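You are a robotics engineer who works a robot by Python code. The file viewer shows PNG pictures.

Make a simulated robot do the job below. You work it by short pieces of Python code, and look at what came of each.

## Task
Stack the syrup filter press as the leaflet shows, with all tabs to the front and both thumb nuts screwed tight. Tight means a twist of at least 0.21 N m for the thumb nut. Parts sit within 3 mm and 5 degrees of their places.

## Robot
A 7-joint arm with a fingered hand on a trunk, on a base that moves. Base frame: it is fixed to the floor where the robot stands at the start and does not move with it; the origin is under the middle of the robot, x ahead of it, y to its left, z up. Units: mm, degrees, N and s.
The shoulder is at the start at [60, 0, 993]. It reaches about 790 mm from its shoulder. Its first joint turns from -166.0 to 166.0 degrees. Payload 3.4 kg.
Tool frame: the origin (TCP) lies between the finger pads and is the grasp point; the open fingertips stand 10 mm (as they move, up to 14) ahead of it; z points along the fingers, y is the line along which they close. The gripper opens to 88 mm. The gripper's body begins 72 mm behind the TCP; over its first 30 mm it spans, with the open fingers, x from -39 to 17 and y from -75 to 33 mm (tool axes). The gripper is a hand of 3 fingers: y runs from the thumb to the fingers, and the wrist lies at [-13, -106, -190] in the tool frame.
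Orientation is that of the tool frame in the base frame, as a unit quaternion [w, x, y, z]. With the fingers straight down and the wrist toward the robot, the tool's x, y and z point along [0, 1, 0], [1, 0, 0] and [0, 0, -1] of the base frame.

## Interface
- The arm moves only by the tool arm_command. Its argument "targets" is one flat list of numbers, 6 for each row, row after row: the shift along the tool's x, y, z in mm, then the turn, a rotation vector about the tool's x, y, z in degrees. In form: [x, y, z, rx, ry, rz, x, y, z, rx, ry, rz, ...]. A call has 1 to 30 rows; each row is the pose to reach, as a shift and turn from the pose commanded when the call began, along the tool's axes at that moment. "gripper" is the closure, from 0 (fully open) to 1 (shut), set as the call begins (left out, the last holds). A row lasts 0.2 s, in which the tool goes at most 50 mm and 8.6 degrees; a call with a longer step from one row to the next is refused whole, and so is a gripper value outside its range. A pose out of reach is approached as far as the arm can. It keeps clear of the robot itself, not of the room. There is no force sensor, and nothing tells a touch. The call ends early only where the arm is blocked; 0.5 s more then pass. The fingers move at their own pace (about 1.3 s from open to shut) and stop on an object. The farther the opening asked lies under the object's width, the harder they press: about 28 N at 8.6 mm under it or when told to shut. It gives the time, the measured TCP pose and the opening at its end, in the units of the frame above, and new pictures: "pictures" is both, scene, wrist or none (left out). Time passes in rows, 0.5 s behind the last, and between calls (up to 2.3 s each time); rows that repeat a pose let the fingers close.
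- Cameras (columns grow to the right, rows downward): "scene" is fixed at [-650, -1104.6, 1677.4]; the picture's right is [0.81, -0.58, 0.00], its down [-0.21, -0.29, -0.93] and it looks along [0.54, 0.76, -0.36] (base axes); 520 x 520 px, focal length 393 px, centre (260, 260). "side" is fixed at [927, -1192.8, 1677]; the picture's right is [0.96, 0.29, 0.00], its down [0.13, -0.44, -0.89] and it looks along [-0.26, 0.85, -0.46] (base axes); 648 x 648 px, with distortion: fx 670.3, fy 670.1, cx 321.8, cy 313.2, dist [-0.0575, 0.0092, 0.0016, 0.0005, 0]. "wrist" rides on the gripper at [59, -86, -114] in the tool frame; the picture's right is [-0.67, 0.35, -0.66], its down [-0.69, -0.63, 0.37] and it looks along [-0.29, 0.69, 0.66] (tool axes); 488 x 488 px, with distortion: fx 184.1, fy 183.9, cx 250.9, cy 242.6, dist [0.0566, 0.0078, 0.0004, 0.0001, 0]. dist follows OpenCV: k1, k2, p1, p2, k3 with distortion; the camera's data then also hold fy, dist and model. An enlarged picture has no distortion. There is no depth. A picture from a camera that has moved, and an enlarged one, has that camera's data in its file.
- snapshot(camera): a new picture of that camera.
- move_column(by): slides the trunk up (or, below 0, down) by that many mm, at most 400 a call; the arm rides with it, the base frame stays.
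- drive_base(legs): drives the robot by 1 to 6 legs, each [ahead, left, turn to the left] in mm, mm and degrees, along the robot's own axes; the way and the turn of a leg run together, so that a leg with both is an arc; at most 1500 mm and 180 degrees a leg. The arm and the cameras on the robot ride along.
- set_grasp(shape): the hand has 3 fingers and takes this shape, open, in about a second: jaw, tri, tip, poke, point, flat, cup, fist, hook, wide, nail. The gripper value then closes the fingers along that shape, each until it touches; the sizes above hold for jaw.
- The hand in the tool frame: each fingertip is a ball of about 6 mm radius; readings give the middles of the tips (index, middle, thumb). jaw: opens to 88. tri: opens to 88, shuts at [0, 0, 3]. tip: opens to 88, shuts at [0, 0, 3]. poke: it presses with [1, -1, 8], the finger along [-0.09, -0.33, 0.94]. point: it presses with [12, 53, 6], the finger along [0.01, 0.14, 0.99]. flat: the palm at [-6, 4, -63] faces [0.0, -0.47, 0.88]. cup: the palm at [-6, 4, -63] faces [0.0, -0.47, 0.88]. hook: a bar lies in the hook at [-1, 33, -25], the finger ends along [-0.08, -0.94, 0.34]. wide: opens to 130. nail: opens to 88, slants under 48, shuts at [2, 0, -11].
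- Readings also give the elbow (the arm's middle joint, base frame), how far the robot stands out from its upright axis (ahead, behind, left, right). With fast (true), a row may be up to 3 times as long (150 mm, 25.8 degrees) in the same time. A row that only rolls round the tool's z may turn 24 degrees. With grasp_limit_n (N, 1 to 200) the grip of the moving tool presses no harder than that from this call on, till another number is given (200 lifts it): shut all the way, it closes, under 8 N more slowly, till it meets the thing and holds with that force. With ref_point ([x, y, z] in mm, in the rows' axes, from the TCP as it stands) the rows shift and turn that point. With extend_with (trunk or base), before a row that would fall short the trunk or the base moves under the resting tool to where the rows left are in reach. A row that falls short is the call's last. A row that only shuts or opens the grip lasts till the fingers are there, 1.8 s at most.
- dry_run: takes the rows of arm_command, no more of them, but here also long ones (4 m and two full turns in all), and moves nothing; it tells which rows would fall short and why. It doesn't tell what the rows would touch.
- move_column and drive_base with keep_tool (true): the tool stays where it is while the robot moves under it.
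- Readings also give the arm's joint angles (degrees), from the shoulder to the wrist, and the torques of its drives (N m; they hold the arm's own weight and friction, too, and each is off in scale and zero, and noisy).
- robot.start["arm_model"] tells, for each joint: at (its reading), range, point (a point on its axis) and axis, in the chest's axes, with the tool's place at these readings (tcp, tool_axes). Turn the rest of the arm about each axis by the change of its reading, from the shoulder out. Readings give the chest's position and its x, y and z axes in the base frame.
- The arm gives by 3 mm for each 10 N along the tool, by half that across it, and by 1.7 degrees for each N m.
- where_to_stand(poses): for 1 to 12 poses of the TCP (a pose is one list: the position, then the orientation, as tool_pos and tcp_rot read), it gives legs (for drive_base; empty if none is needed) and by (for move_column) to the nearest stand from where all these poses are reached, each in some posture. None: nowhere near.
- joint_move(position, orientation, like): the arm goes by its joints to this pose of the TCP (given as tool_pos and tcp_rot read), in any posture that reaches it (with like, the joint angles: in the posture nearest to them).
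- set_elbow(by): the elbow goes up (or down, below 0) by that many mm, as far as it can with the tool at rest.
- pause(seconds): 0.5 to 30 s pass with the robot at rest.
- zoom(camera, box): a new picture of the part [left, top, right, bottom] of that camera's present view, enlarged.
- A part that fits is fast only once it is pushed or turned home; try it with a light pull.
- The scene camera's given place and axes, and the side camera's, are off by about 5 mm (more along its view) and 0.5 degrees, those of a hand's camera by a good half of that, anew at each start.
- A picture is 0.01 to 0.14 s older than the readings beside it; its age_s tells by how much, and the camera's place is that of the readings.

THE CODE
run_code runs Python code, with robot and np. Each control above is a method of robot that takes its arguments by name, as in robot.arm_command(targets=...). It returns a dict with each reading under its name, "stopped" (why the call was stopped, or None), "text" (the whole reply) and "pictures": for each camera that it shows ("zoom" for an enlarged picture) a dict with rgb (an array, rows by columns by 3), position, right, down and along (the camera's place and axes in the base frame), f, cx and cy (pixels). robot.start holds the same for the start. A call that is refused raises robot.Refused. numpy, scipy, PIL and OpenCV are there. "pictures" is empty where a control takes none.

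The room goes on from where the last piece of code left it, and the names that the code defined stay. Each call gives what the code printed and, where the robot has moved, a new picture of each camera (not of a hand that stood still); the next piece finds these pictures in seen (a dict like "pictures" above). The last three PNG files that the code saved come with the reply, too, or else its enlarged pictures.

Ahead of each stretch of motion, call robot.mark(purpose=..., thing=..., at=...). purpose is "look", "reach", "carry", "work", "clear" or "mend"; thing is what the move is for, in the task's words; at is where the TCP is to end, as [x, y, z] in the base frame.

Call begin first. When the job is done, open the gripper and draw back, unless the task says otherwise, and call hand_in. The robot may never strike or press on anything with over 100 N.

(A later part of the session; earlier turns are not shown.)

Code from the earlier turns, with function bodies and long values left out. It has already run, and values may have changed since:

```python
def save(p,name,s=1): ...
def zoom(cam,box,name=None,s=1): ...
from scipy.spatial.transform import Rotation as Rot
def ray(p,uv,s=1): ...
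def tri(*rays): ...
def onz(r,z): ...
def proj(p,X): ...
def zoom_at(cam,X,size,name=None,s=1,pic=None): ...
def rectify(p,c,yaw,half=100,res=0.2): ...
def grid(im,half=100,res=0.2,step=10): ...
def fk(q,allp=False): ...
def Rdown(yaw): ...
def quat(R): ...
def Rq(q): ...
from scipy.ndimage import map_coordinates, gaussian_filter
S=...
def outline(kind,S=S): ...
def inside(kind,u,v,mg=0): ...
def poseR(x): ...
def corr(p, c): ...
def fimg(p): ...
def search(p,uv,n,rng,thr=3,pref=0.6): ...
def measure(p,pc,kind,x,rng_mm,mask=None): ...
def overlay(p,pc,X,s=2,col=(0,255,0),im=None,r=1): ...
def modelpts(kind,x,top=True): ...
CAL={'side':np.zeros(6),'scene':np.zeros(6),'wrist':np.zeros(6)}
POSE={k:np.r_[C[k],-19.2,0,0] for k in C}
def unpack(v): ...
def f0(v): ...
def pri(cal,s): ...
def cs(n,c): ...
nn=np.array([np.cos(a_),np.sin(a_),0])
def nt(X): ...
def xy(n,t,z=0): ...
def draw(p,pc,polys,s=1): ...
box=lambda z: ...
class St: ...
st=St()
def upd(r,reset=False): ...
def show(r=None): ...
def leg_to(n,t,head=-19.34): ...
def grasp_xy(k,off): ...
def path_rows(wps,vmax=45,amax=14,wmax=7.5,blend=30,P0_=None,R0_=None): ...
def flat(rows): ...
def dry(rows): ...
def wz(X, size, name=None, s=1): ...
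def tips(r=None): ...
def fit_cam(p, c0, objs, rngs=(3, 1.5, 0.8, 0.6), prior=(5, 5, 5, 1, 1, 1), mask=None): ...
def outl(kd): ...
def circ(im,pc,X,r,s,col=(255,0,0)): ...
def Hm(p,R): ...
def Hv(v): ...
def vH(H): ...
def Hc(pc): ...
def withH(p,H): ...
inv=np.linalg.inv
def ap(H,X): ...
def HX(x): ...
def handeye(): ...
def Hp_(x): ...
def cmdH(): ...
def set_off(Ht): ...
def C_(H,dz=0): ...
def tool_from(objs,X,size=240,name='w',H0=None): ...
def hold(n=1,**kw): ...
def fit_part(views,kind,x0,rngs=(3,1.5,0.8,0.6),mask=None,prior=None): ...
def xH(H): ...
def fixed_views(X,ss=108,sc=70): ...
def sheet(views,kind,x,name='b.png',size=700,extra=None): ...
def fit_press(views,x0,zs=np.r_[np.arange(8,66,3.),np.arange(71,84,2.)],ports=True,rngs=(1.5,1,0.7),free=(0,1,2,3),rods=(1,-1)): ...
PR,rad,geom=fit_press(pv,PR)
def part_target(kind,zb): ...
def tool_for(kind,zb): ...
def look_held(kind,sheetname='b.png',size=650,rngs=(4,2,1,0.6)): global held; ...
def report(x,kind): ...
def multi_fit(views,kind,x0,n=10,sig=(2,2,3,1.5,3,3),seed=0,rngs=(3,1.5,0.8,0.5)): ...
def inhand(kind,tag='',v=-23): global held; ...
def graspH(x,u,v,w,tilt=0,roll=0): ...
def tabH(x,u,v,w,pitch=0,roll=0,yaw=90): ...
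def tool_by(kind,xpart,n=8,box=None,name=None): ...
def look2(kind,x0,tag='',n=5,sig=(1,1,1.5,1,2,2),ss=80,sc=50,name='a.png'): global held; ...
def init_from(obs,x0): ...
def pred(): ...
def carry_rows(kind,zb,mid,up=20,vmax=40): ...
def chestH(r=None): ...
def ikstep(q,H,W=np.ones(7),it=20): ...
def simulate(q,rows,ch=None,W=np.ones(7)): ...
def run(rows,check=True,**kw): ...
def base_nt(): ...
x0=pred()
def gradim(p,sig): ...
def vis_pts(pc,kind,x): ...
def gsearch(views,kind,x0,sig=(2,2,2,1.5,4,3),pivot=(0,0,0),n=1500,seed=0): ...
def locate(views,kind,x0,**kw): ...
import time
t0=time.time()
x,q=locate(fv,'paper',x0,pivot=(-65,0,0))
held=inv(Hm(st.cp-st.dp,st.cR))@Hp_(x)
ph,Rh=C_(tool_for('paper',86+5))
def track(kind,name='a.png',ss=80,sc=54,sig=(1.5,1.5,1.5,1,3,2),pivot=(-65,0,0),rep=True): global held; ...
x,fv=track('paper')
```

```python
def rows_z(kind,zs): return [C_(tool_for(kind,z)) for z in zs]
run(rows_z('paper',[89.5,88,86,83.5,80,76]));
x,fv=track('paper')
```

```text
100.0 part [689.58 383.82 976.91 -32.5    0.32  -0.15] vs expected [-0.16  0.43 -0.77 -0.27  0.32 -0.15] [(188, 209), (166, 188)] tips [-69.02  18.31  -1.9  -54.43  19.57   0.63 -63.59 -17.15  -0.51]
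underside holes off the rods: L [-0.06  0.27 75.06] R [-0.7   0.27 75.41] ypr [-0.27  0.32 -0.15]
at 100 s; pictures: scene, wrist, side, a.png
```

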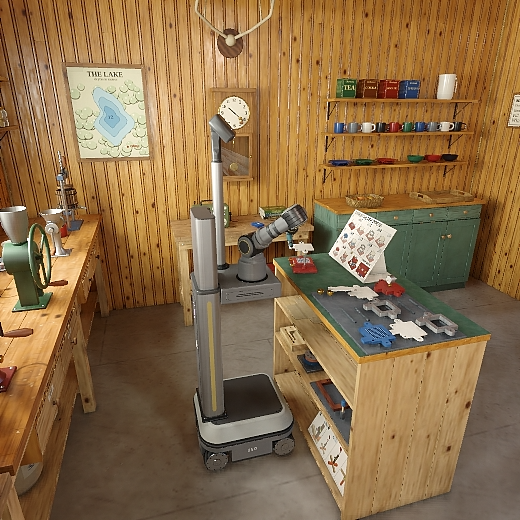

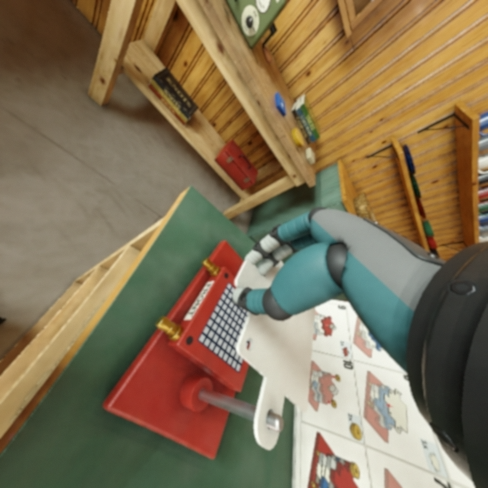

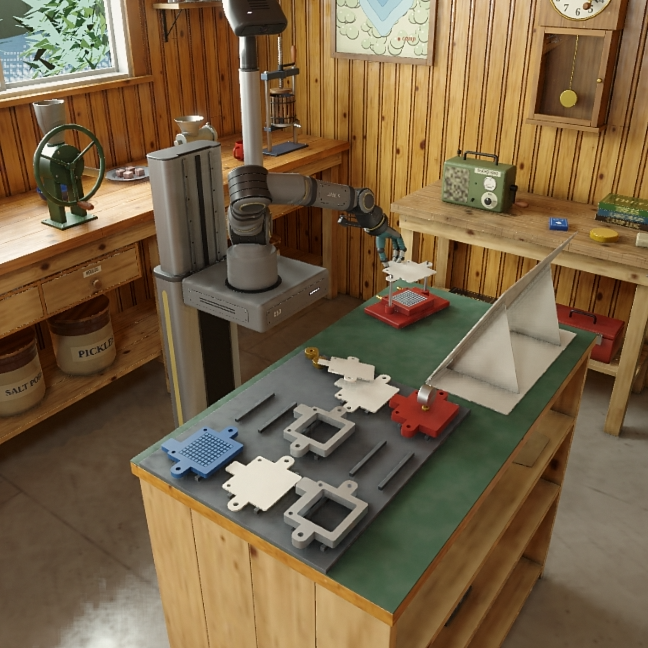

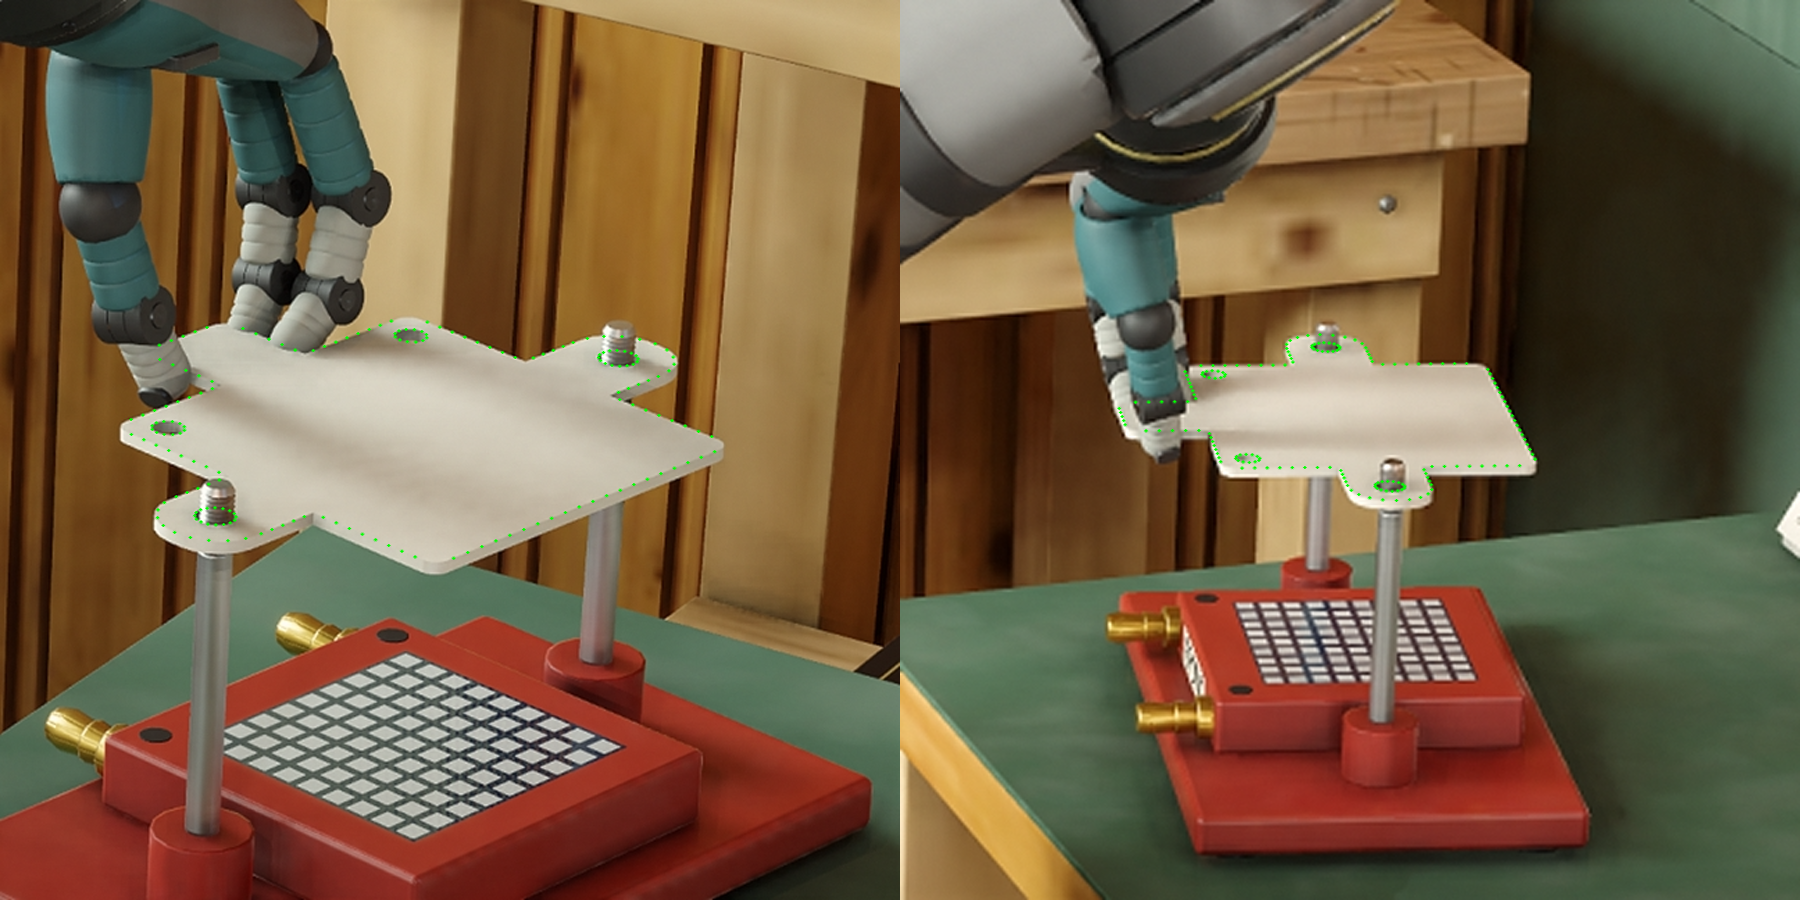

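```python
run(rows_z('paper',[71,63,53,43,33,23,14,8,4,2.5]))
robot.mark(purpose='clear',thing='filter paper',at=[float(v) for v in st.cp+[0,0,60]])
hold(1,gripper=0.6);show()
xs=xH(part_target('paper',0));fv=fixed_views(xs[:3],80,54);x,q=locate(fv,'paper',xs,sig=(1,1,2,1,2,2));report(x,'paper');print(q)
sheet(fv,'paper',x,'a.png',900)
```

```text
{'stopped': None, 'clock': 103.4, 'tool_pos': [633.4, 422.2, 904.2], 'grip_width': 34.2, 'fingertips': [[5.3, 23.3, 2.9], [-9.3, 23.8, 3.9], [-0.8, -24.5, 1.6]], 'joint angles': [-134.2, -49.3, -100.8, 137.8, -94.1, 18.6, 24.2], 'joint torques': [0.87, 6.79, 3.23, -3.02, -0.08, -0.44, -0.01], 'robot x, y, heading': [234.7, 314.0, -19.2], 'trunk travel left (down, up)': [-566.0, 24.0]}
 err pos [-0.27 -1.41  0.14] rot [0.27 0.06 0.18]
underside holes off the rods: L [ 0.78  0.08 -0.23] R [ 0.33  0.08 -0.24] ypr [-0.19 -0.02  0.01]
[(203, 214), (156, 191)]
at 103 s; pictures: scene, wrist, side, a.png
```

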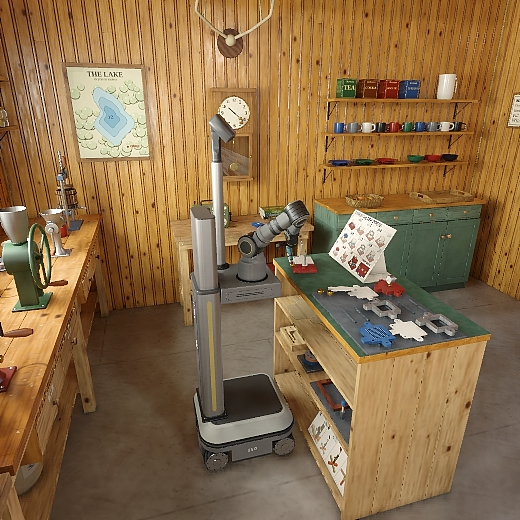

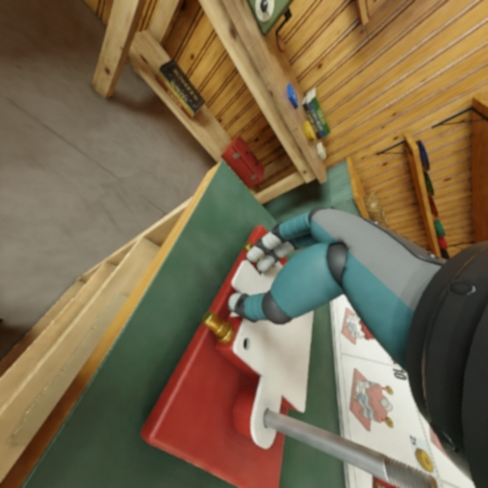

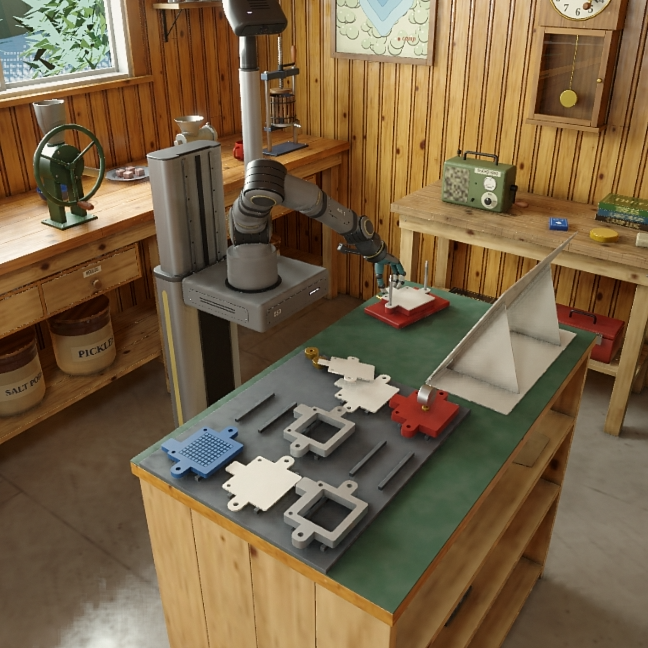

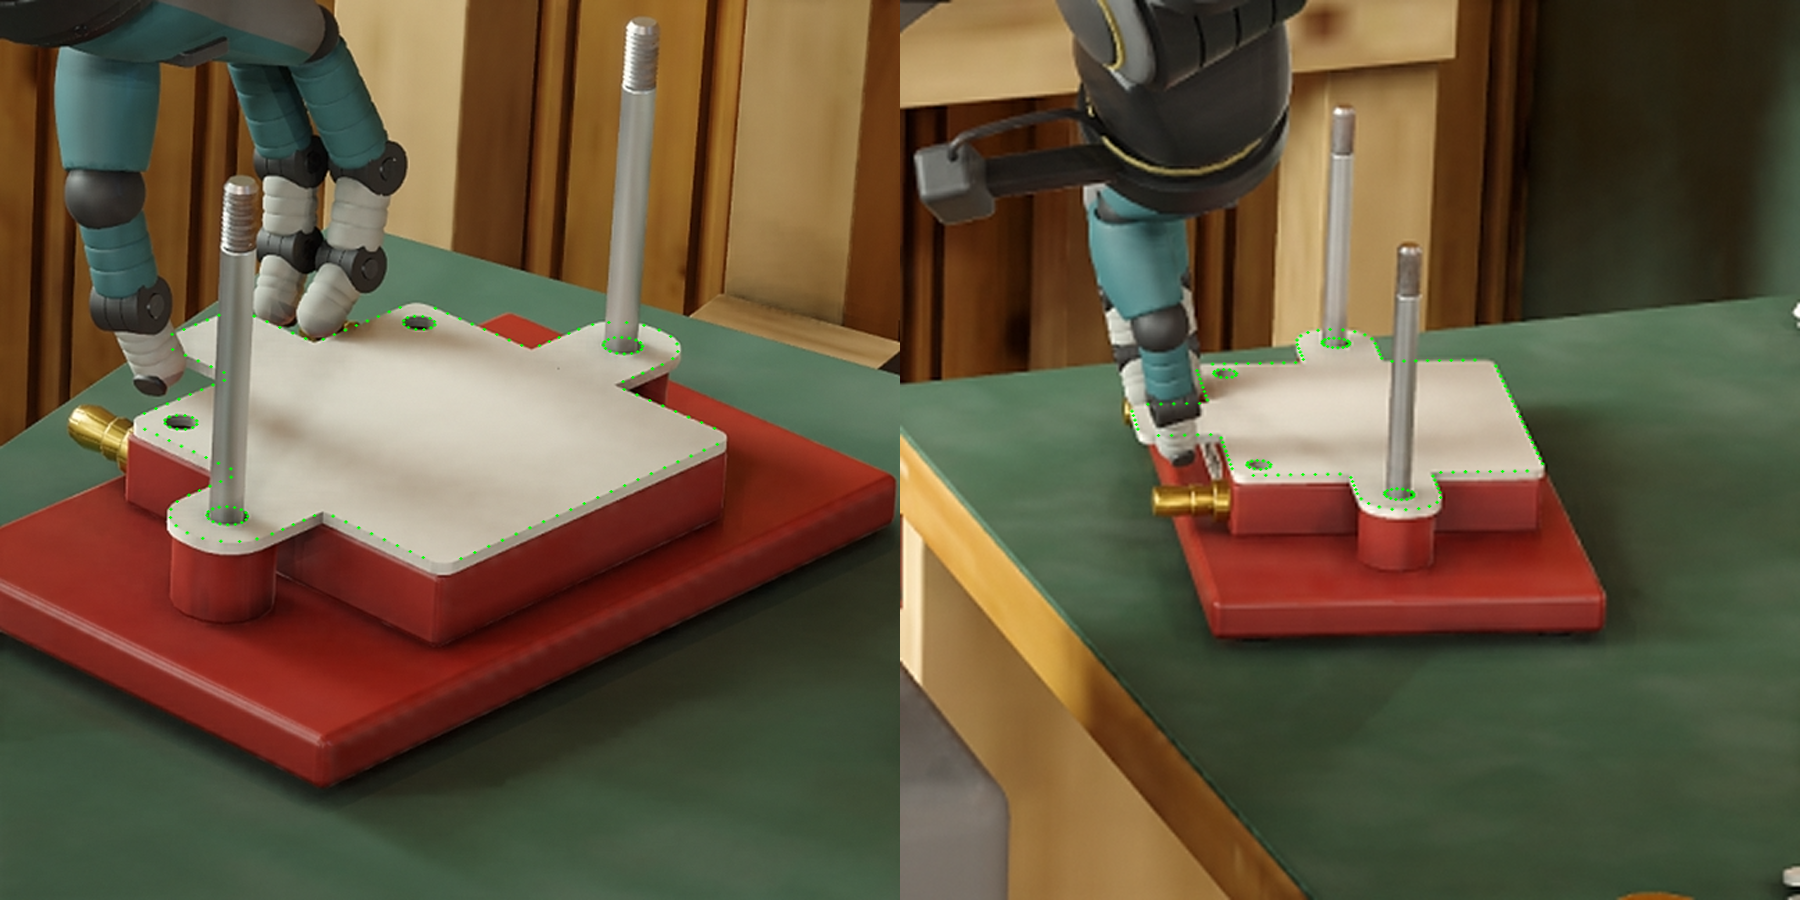

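```python
PR[2]-=0.23;HPR=Hp_(PR)
# window of the frame
p=corr(zoom_at('side',POSE['f1'][:3],108),CAL['side'])
save(grid(rectify(p,POSE['f1'][:3],POSE['f1'][3],res=0.2),res=0.2),'f1rect.png')
Gf=graspH(POSE['f1'],-41.5,3,-5)
def best_q(H,ch=None,seeds=None,w=(0,1,1,0,0.3,0,0)):
    ch=inv(chestH() if ch is None else ch);Hl=ch@H;wr=ap(Hl,[-13,-106,-190])-[60,0,0];az=-np.degrees(np.arctan2(wr[1],wr[0]));out=[]
    for j5 in(-90,-40,40,90):
        for j7 in (-90,0,90):
            q,e=ikstep([az,35,0,80,j5,45,j7],Hl,W=np.array([1,1,300,1,1,1,1.]),it=200)
            if e<0.5 and q[1]>0 and q[5]>0: out.append(q)
    return min(out,key=lambda q:abs(q[2])+0.2*abs(q[6])+0.2*abs(q[4]))
up=st.cp+[0,0,150]-10*nn
q0=simulate(st.r['joint angles'],path_rows([(up,None)]))[-1,:7];print(q0)
ch=chestH()
for zt in(60,120):
    Hh=Hm(Gf[:3,3]+[0,0,zt],Gf[:3,:3]);q1=best_q(Hh);print(q1)
    for s in np.linspace(0,1,11):
        p,R=fk(q0*(1-s)+q1*s);print(nt(ap(ch,p)).round(0),(ch[:3,:3]@R)[:,2].round(2),end=' | ')
    print()
```

```text
[-120.59  -55.96  -65.45  130.58  -58.48   46.18    0.89]
[ 47.82  45.6   -0.02  71.56  40.41  43.76 -73.2 ]
[ 448.  610. 1054.] [ 0.13 -0.07 -0.99] | [ 504.  549. 1100.] [ 0.18 -0.17 -0.97] | [ 540.  493. 1140.] [ 0.19 -0.28 -0.94] | [ 565.  446. 1166.] [ 0.15 -0.38 -0.91] | [ 588.  405. 1176.] [ 0.08 -0.44 -0.89] | [ 614.  363. 1167.] [-0.01 -0.47 -0.88] | [ 640.  312. 1140.] [-0.09 -0.44 -0.89] | [ 658.  250. 1099.] [-0.16 -0.36 -0.92] | [ 663.  177. 1050.] [-0.18 -0.24 -0.95] | [651.  97. 998.] [-0.13 -0.11 -0.99] | [618.  14. 951.] [-0. -0. -1.] | 
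[ 47.82  41.07  -0.04  67.7   35.59  50.4  -66.15]
[ 448.  610. 1054.] [ 0.13 -0.07 -0.99] | [ 507.  546. 1102.] [ 0.18 -0.17 -0.97] | [ 542.  486. 1145.] [ 0.18 -0.27 -0.94] | [ 564.  437. 1176.] [ 0.14 -0.37 -0.92] | [ 584.  395. 1191.] [ 0.07 -0.43 -0.9 ] | [ 607.  353. 1189.] [-0.01 -0.46 -0.89] | [ 630.  305. 1170.] [-0.1  -0.43 -0.9 ] | [ 649.  246. 1136.] [-0.16 -0.36 -0.92] | [ 656.  176. 1095.] [-0.18 -0.24 -0.95] | [ 647.   98. 1051.] [-0.13 -0.11 -0.99] | [ 618.   14. 1011.] [-0. -0. -1.] |
at 103 s; pictures: f1rect.png
```

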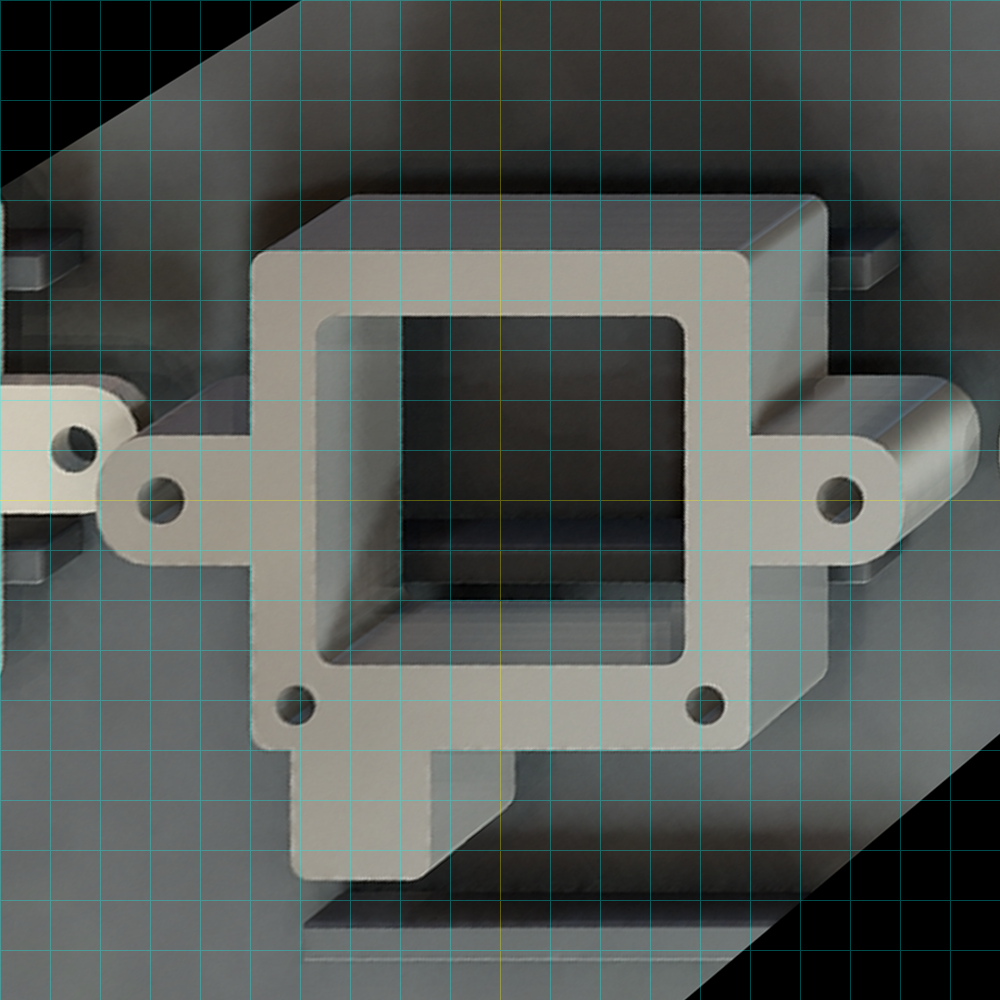

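```python
run(path_rows([(st.cp+[0,0,14]-6*nn,None),(st.cp+[0,0,120]-10*nn,None)],blend=8))
Gf=graspH(POSE['f1'],-41.5,3,-4.5)
robot.mark(purpose='reach',thing='frame',at=[float(v) for v in Gf[:3,3]])
st.dp=np.array([-2.2,4.8,-1.8]);st.dR=np.eye(3)
p_,R_=C_(Gf,70);q1=best_q(Hm(p_,R_));print(q1)
upd(robot.joint_move(position=[float(v) for v in p_],orientation=quat(R_),like=[float(v) for v in q1]))
st.cp,st.cR=p_,R_;show()
run(path_rows([C_(Gf,17)],amax=10),gripper=0.66);show()
Ht,pc=tool_by('frame',POSE['f1'],5,None,'b.png');print(ap(inv(Hp_(POSE['f1']))@Ht,st.r['fingertips']))
```

```text
[ 47.87  43.61  -0.02  73.02  40.04  44.19 -72.74]
{'stopped': None, 'clock': 109.3, 'tool_pos': [585.0, -186.7, 959.0], 'grip_width': 34.3, 'fingertips': [[5.3, 23.3, 2.9], [-9.3, 23.8, 3.9], [-0.8, -24.5, 1.6]], 'joint angles': [46.1, 43.7, -2.8, 73.0, 42.4, 45.0, -73.9], 'joint torques': [0.94, -13.31, 0.56, -5.51, 0.44, -0.17, -0.05], 'robot x, y, heading': [234.7, 314.0, -19.2], 'trunk travel left (down, up)': [-566.0, 24.0]}
 err pos [-0.44  0.37 -0.32] rot [0.09 0.07 0.14]
{'stopped': None, 'clock': 110.5, 'tool_pos': [584.8, -187.6, 905.5], 'grip_width': 30.0, 'fingertips': [[4.8, 21.9, 3.8], [-9.2, 21.2, 2.5], [-0.3, -21.1, 1.2]], 'joint angles': [47.8, 49.0, 0.0, 74.3, 44.8, 39.3, -79.4], 'joint torques': [1.11, -13.63, 0.78, -5.11, 0.47, -0.09, -0.08], 'robot x, y, heading': [234.7, 314.0, -19.2], 'trunk travel left (down, up)': [-566.0, 24.0]}
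 err pos [-0.64 -0.53 -0.82] rot [0.12 0.23 0.14]
fit [(108, 132)] offset [-1.72  4.06 -1.76] [-0.14  0.15 -0.21]
[[-20.31   8.43   8.71]
 [-20.96  -5.58   9.97]
 [-63.3    3.17  11.23]]
at 111 s; pictures: scene, wrist, side, b.png
```

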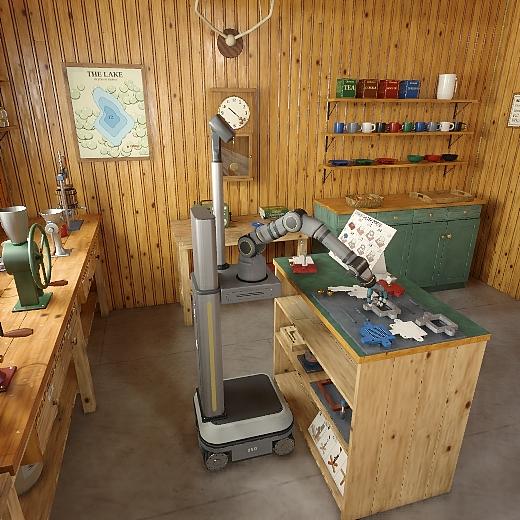

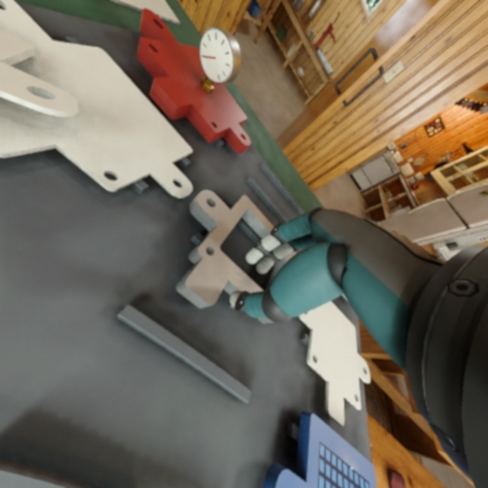

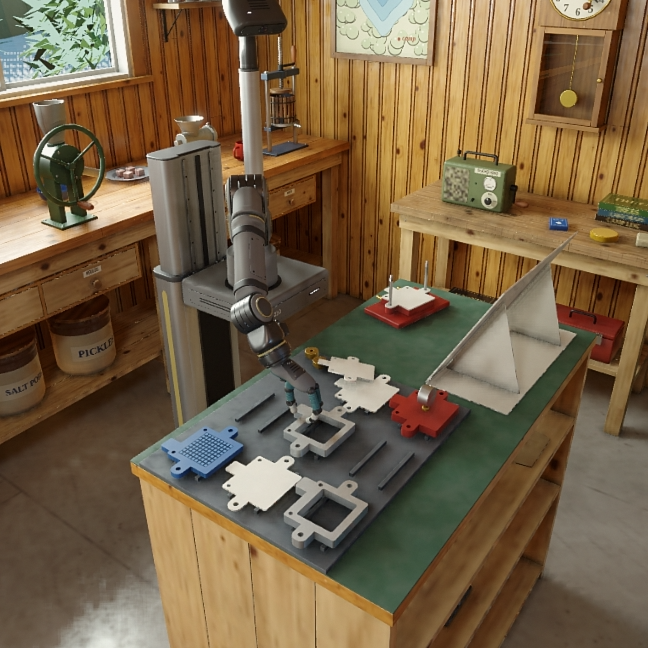

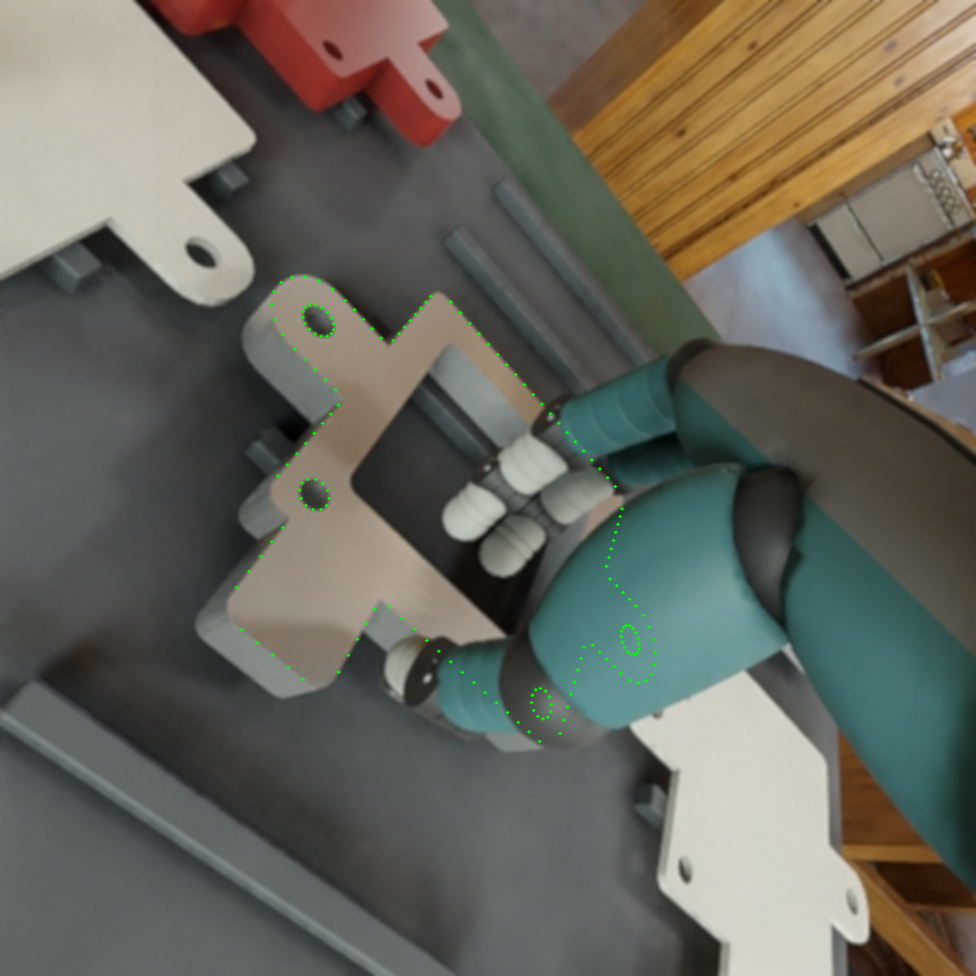

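```python
set_off(Ht);st.dR=np.eye(3)
Gf=graspH(POSE['f1'],-41.5,3.5,-4.3)
run(path_rows([C_(Gf)],amax=7))
hold(2,gripper=1,grasp_limit_n=200);show()
held=inv(Gf)@Hp_(POSE['f1'])
x,fv=track('frame',name=None,ss=90,sc=60,pivot=(-41,0,-8),rep=False)
robot.mark(purpose='carry',thing='frame',at=[float(v) for v in tool_for('frame',3)[:3,3]])
run(path_rows([(st.cp+[0,0,24],None)],amax=6));show()
x,fv=track('frame',ss=90,sc=60,pivot=(-41,0,-8),sig=(1.5,1.5,1.5,1,5,3),rep=False)
```

```text
{'stopped': None, 'clock': 113.1, 'tool_pos': [585.0, -188.4, 889.2], 'grip_width': 6.9, 'fingertips': [[4.8, 9.6, 4.0], [-9.5, 10.6, 3.4], [-0.2, -12.9, 2.3]], 'joint angles': [48.5, 51.2, 1.0, 73.9, 45.6, 37.8, -81.1], 'joint torques': [0.98, -14.52, 0.75, -5.21, 0.37, 0.03, -0.06], 'robot x, y, heading': [234.7, 314.0, -19.2], 'trunk travel left (down, up)': [-566.0, 24.0]}
 err pos [-1.09 -1.07 -0.35] rot [0.09 0.07 0.14]
113.1 part [ 624.14 -207.84  895.64  -19.34   -0.02   -0.02] vs expected [-1.66  0.61  0.02  0.02 -0.02 -0.02] [(184, 200), (182, 206)] tips [-30.13   8.29  -8.31 -29.14  -6.01  -7.72 -52.64   3.29  -6.61]
{'stopped': None, 'clock': 114.2, 'tool_pos': [585.6, -186.9, 912.5], 'grip_width': 6.4, 'fingertips': [[5.1, 11.2, 4.4], [-9.2, 10.6, 4.3], [0.1, -12.2, 2.2]], 'joint angles': [47.6, 48.4, -0.3, 74.0, 44.1, 40.1, -78.3], 'joint torques': [0.5, -16.1, 0.62, -6.45, 0.63, 0.04, 0.08], 'robot x, y, heading': [234.7, 314.0, -19.2], 'trunk travel left (down, up)': [-566.0, 24.0]}
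 err pos [-0.49  0.43 -1.05] rot [0.12 0.23 0.14]
114.2 part [ 625.28 -207.79  915.19  -19.67    5.46   -1.48] vs expected [ 1.14  0.05 -4.45 -0.34  5.47 -1.46] [(174, 188), (181, 198)] tips [-29.09   8.16  -6.87 -29.62  -6.14  -7.19 -52.57   3.04  -7.03]
at 114 s; pictures: scene, wrist, side, a.png
```

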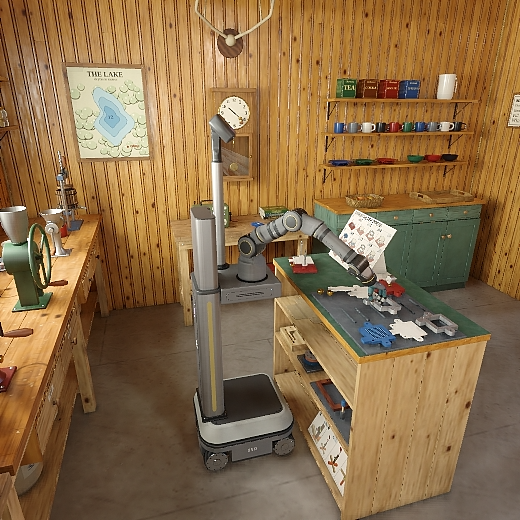

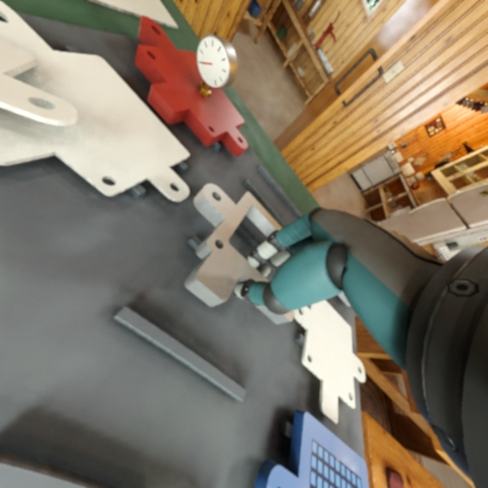

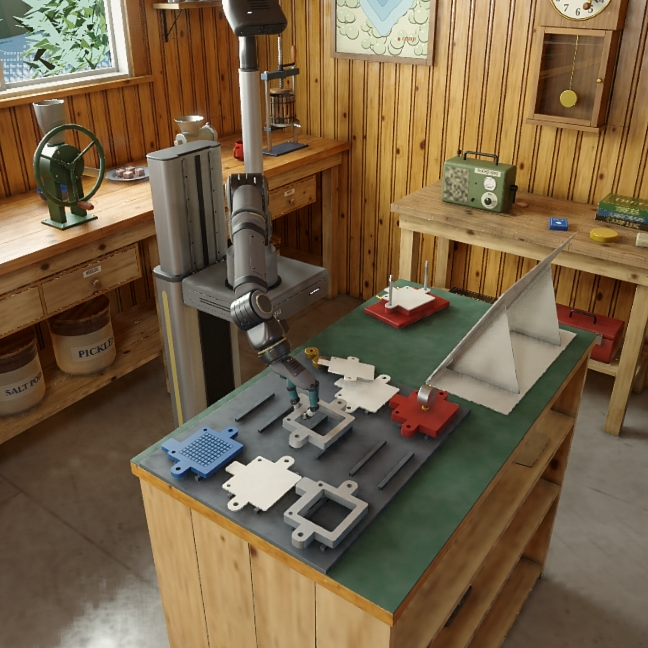

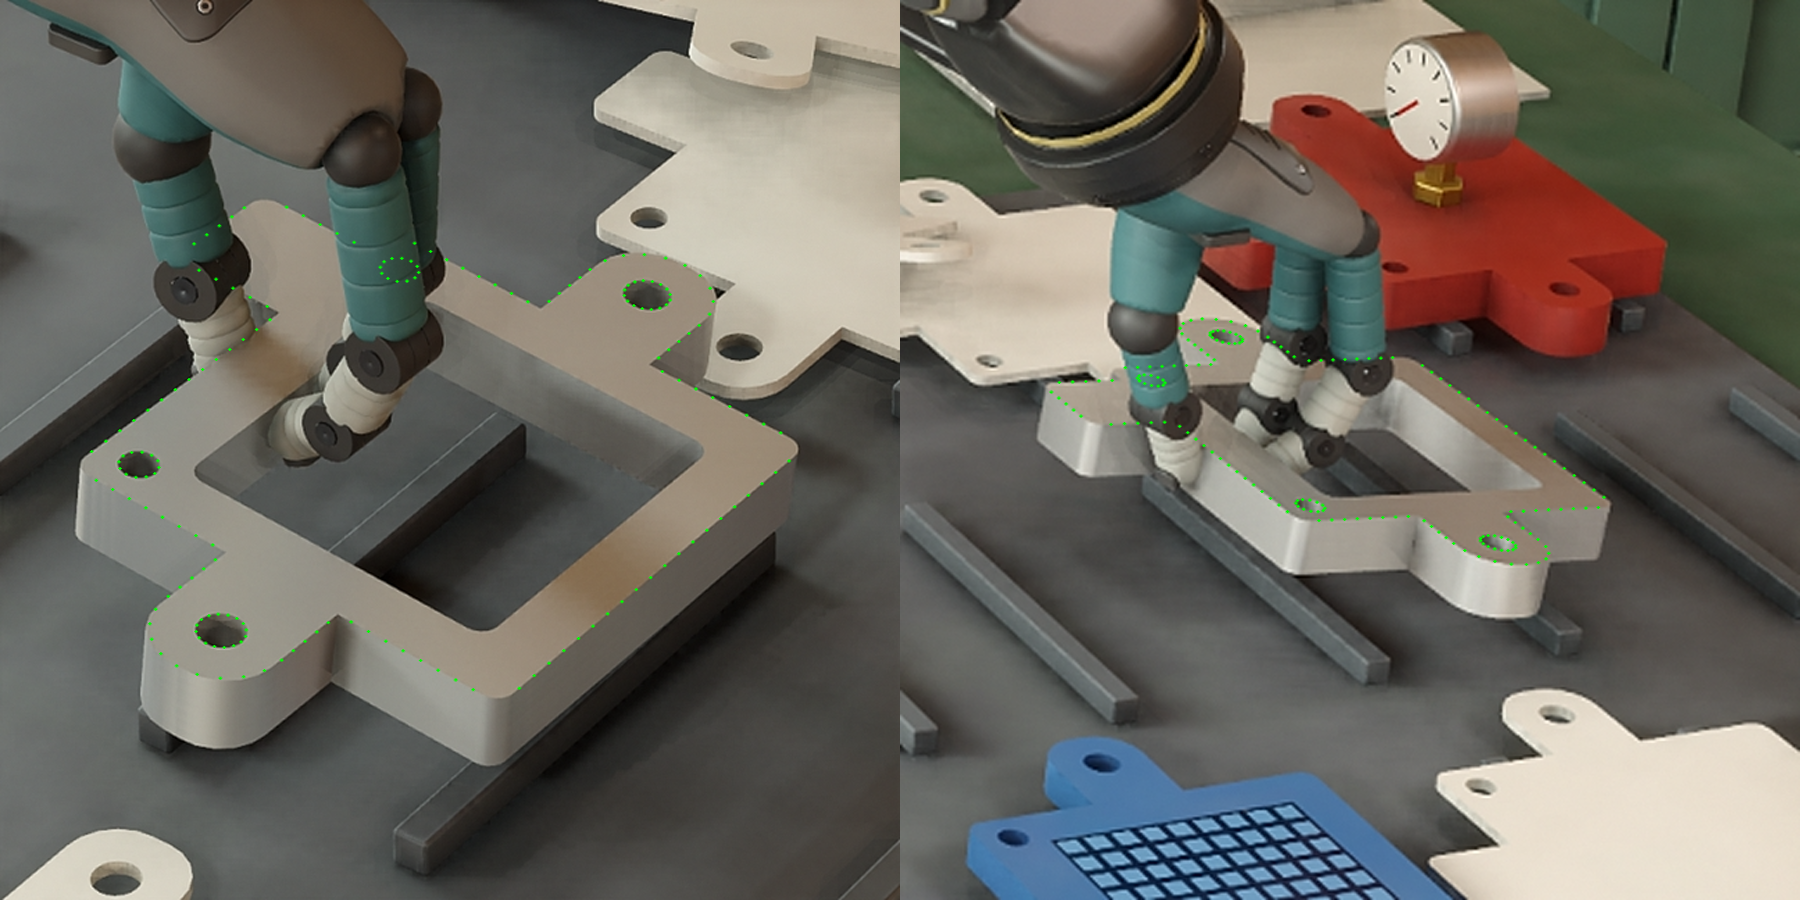

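```python
rows=carry_rows('frame',86+14,[st.cp+[0,0,55],xy(650,200,1015),xy(630,470,1040)],up=18)
print(simulate(st.r['joint angles'],rows)[::2].round(0));dry(rows)
```

```text
[[ 47.  47.  -0.  75.  44.  41. -78.   0.]
 [ 45.  42.  -2.  75.  42.  44. -73.   0.]
 [ 38.  30.  -2.  90.  42.  36. -67.   0.]
 [ 28.  21.  -3. 100.  39.  28. -55.   0.]
 [ 15.  14.  -6. 108.  29.  21. -37.   0.]
 [ -3.   8. -12. 115.   9.  17.  -8.   0.]
 [-22.   5. -18. 116. -20.  19.  30.   0.]
 [-34.   4. -16. 117. -38.  26.  57.   0.]
 [-42.  -0. -11. 123. -51.  34.  79.   0.]
 [-49.  -2.  -3. 126. -54.  43.  95.   0.]
 [-53.  -1.   1. 127. -55.  48. 103.   0.]]
every row is in reach
fingertips at the last pose, as now bent (base frame): [[668.0, 410.0, 1006.0], [660.0, 398.0, 1006.0], [645.0, 418.0, 1006.0]]
at 114 s; pictures: scene, wrist, side
```

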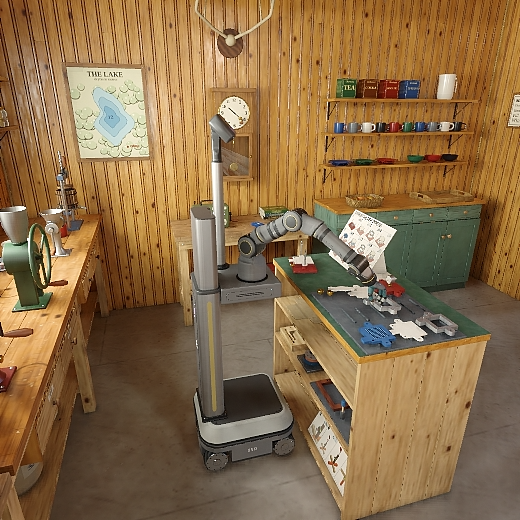

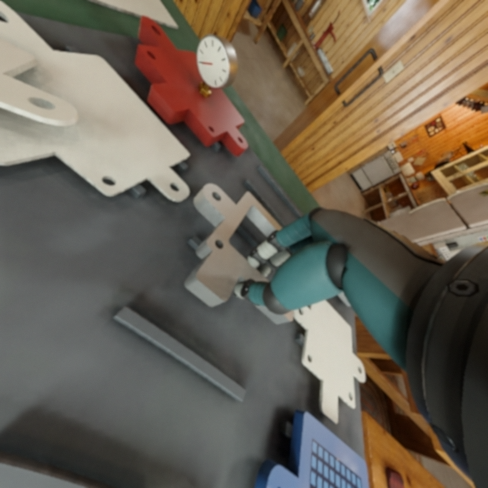

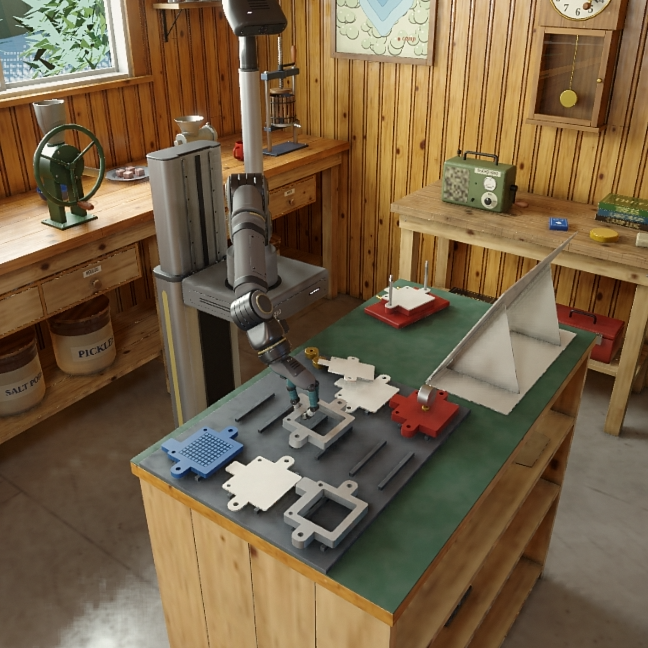

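```python
run(rows);show()
x,fv=track('frame',pivot=(-41,0,-8),sig=(2,2,2,1.5,4,3))
```

```text
{'stopped': None, 'clock': 119.7, 'tool_pos': [655.7, 411.2, 1009.2], 'grip_width': 6.0, 'fingertips': [[5.9, 10.4, 4.1], [-11.8, 11.3, 3.0], [0.1, -12.2, 2.2]], 'joint angles': [-49.9, 0.3, 3.1, 127.9, -56.7, 46.2, 104.7], 'joint torques': [1.08, -7.73, 0.34, -6.2, -0.69, 0.16, -0.02], 'robot x, y, heading': [234.7, 314.0, -19.2], 'trunk travel left (down, up)': [-566.0, 24.0]}
 err pos [ 0.5  -0.39  0.24] rot [-0.08  0.25  0.34]
119.7 part [ 689.71  382.21 1013.48  -33.39    2.14    0.49] vs expected [-0.02 -1.19 -0.93 -1.16  2.14  0.49] [(185, 204), (157, 183)] tips [-30.5    9.29  -6.92 -29.28  -8.4   -5.99 -52.99   2.9   -8.12]
underside holes off the rods: L [ 1.42 -0.89 99.66] R [-1.38 -0.85 98.51] ypr [-1.16  2.14  0.49]
at 120 s; pictures: scene, wrist, side, a.png
```

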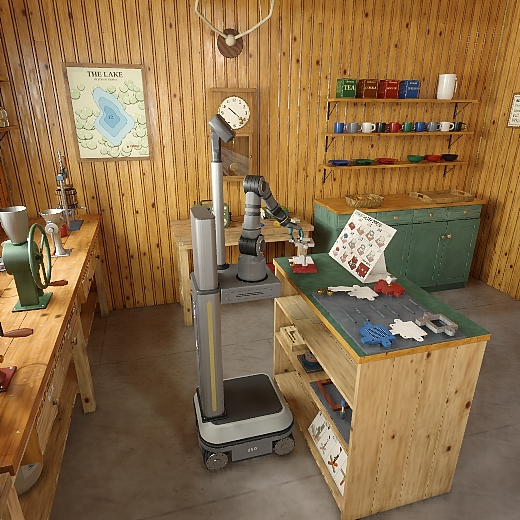

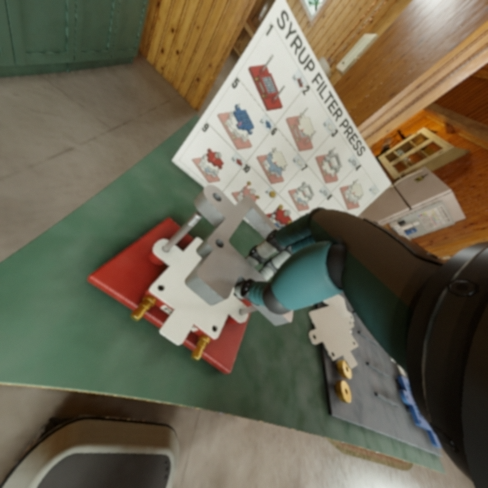

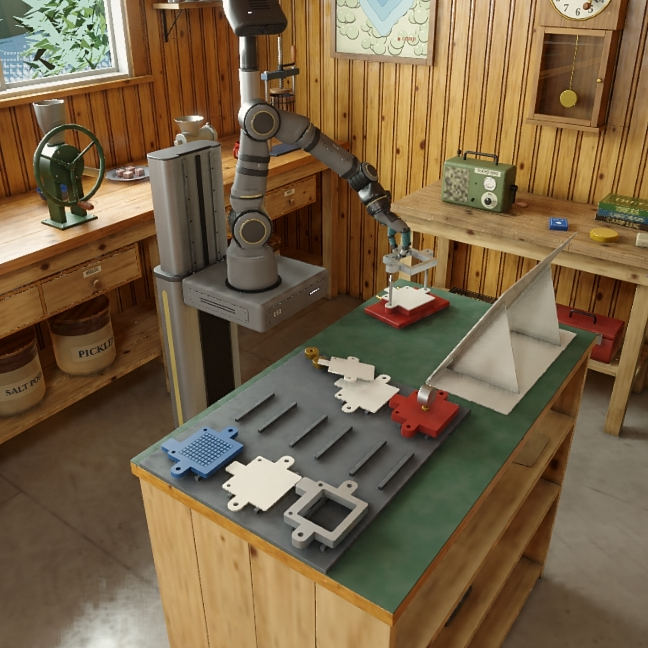

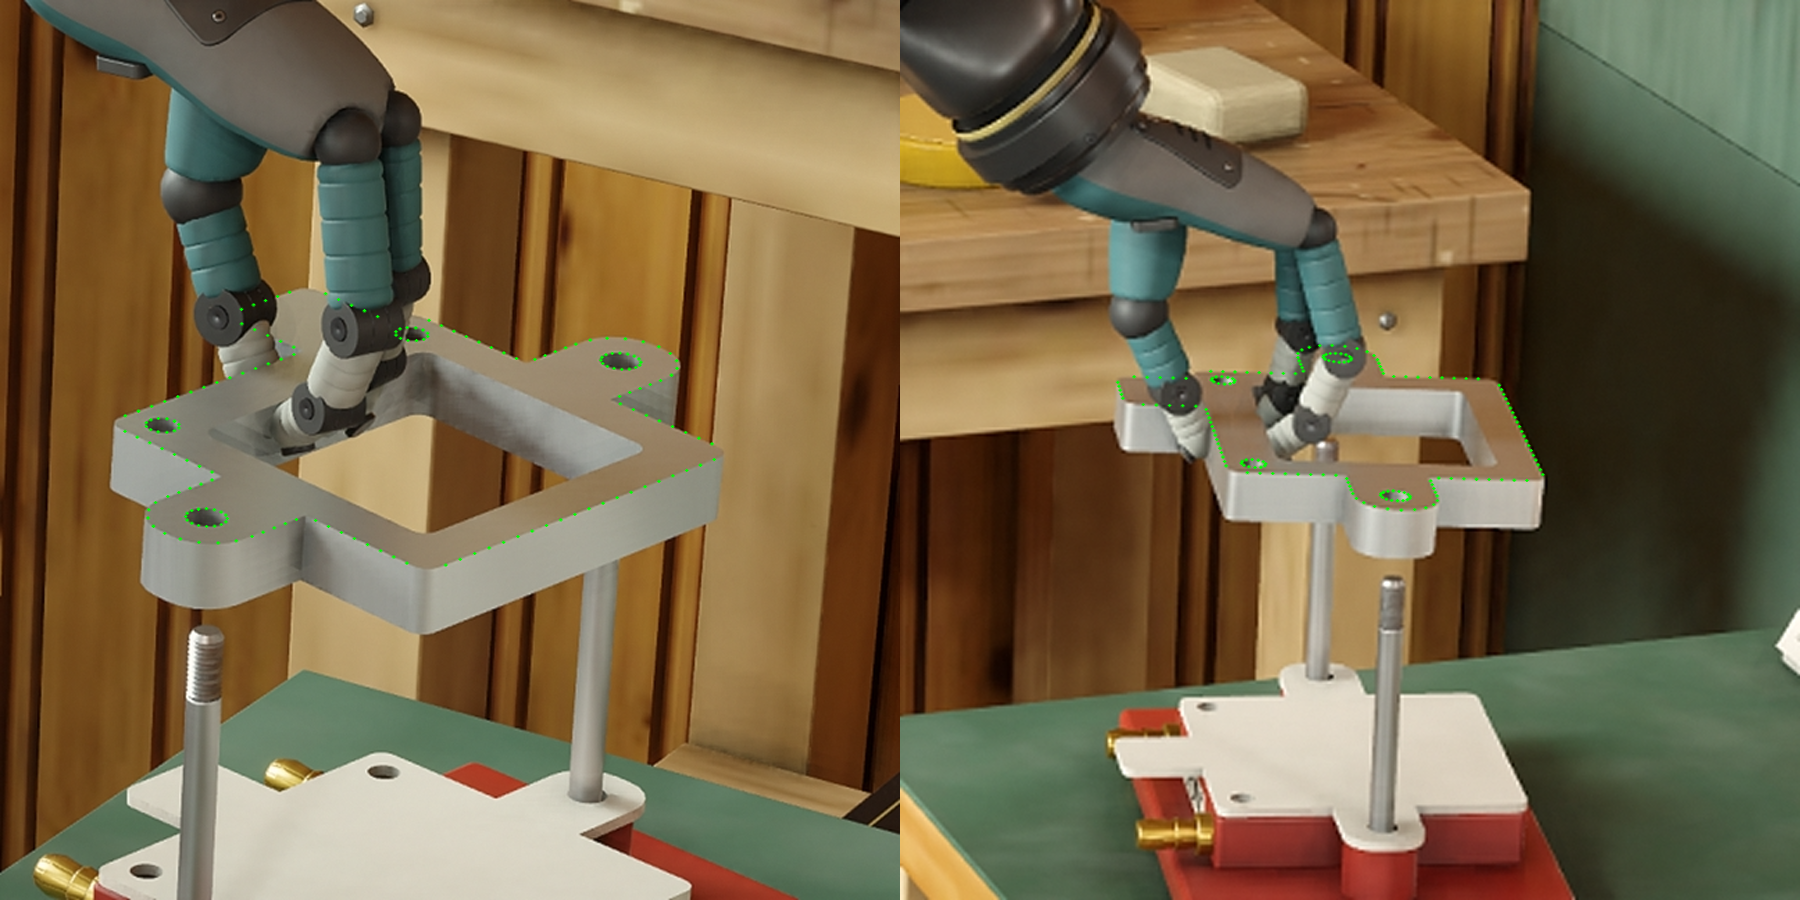

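```python
def offs(x,kind):
    H=inv(HPR)@Hp_(x);b=-S['t_'+kind]
    return np.array([ap(H,[0,68*s,b])-[0,68*s,0] for s in(1,-1)])
run(rows_z('frame',[95,91,89]))
x,fv=track('frame',pivot=(-41,0,-8),sig=(1,1,1,1,2,1.5),name=None)
if np.linalg.norm(offs(x,'frame')[:,:2],axis=1).max()<1.3:
    run(rows_z('frame',[88,86.5,84,80,75,69]))
    x,fv=track('frame',pivot=(-41,0,-8),sig=(1,1,3,1,4,3));show()
```

```text
120.7 part [ 688.25  382.92 1003.25  -33.63   -0.56   -0.52] vs expected [-1.49 -0.47 -0.15 -1.4  -0.56 -0.52] [(187, 200), (163, 186)] tips [-29.89   8.7   -6.13 -28.4   -9.27  -5.51 -53.14   2.74  -7.46]
underside holes off the rods: L [ 0.82 -1.37 88.23] R [-2.52 -1.32 89.47] ypr [-1.4  -0.56 -0.52]
at 121 s; pictures: scene, wrist, side, 374_zoom.png, 375_zoom.png
```

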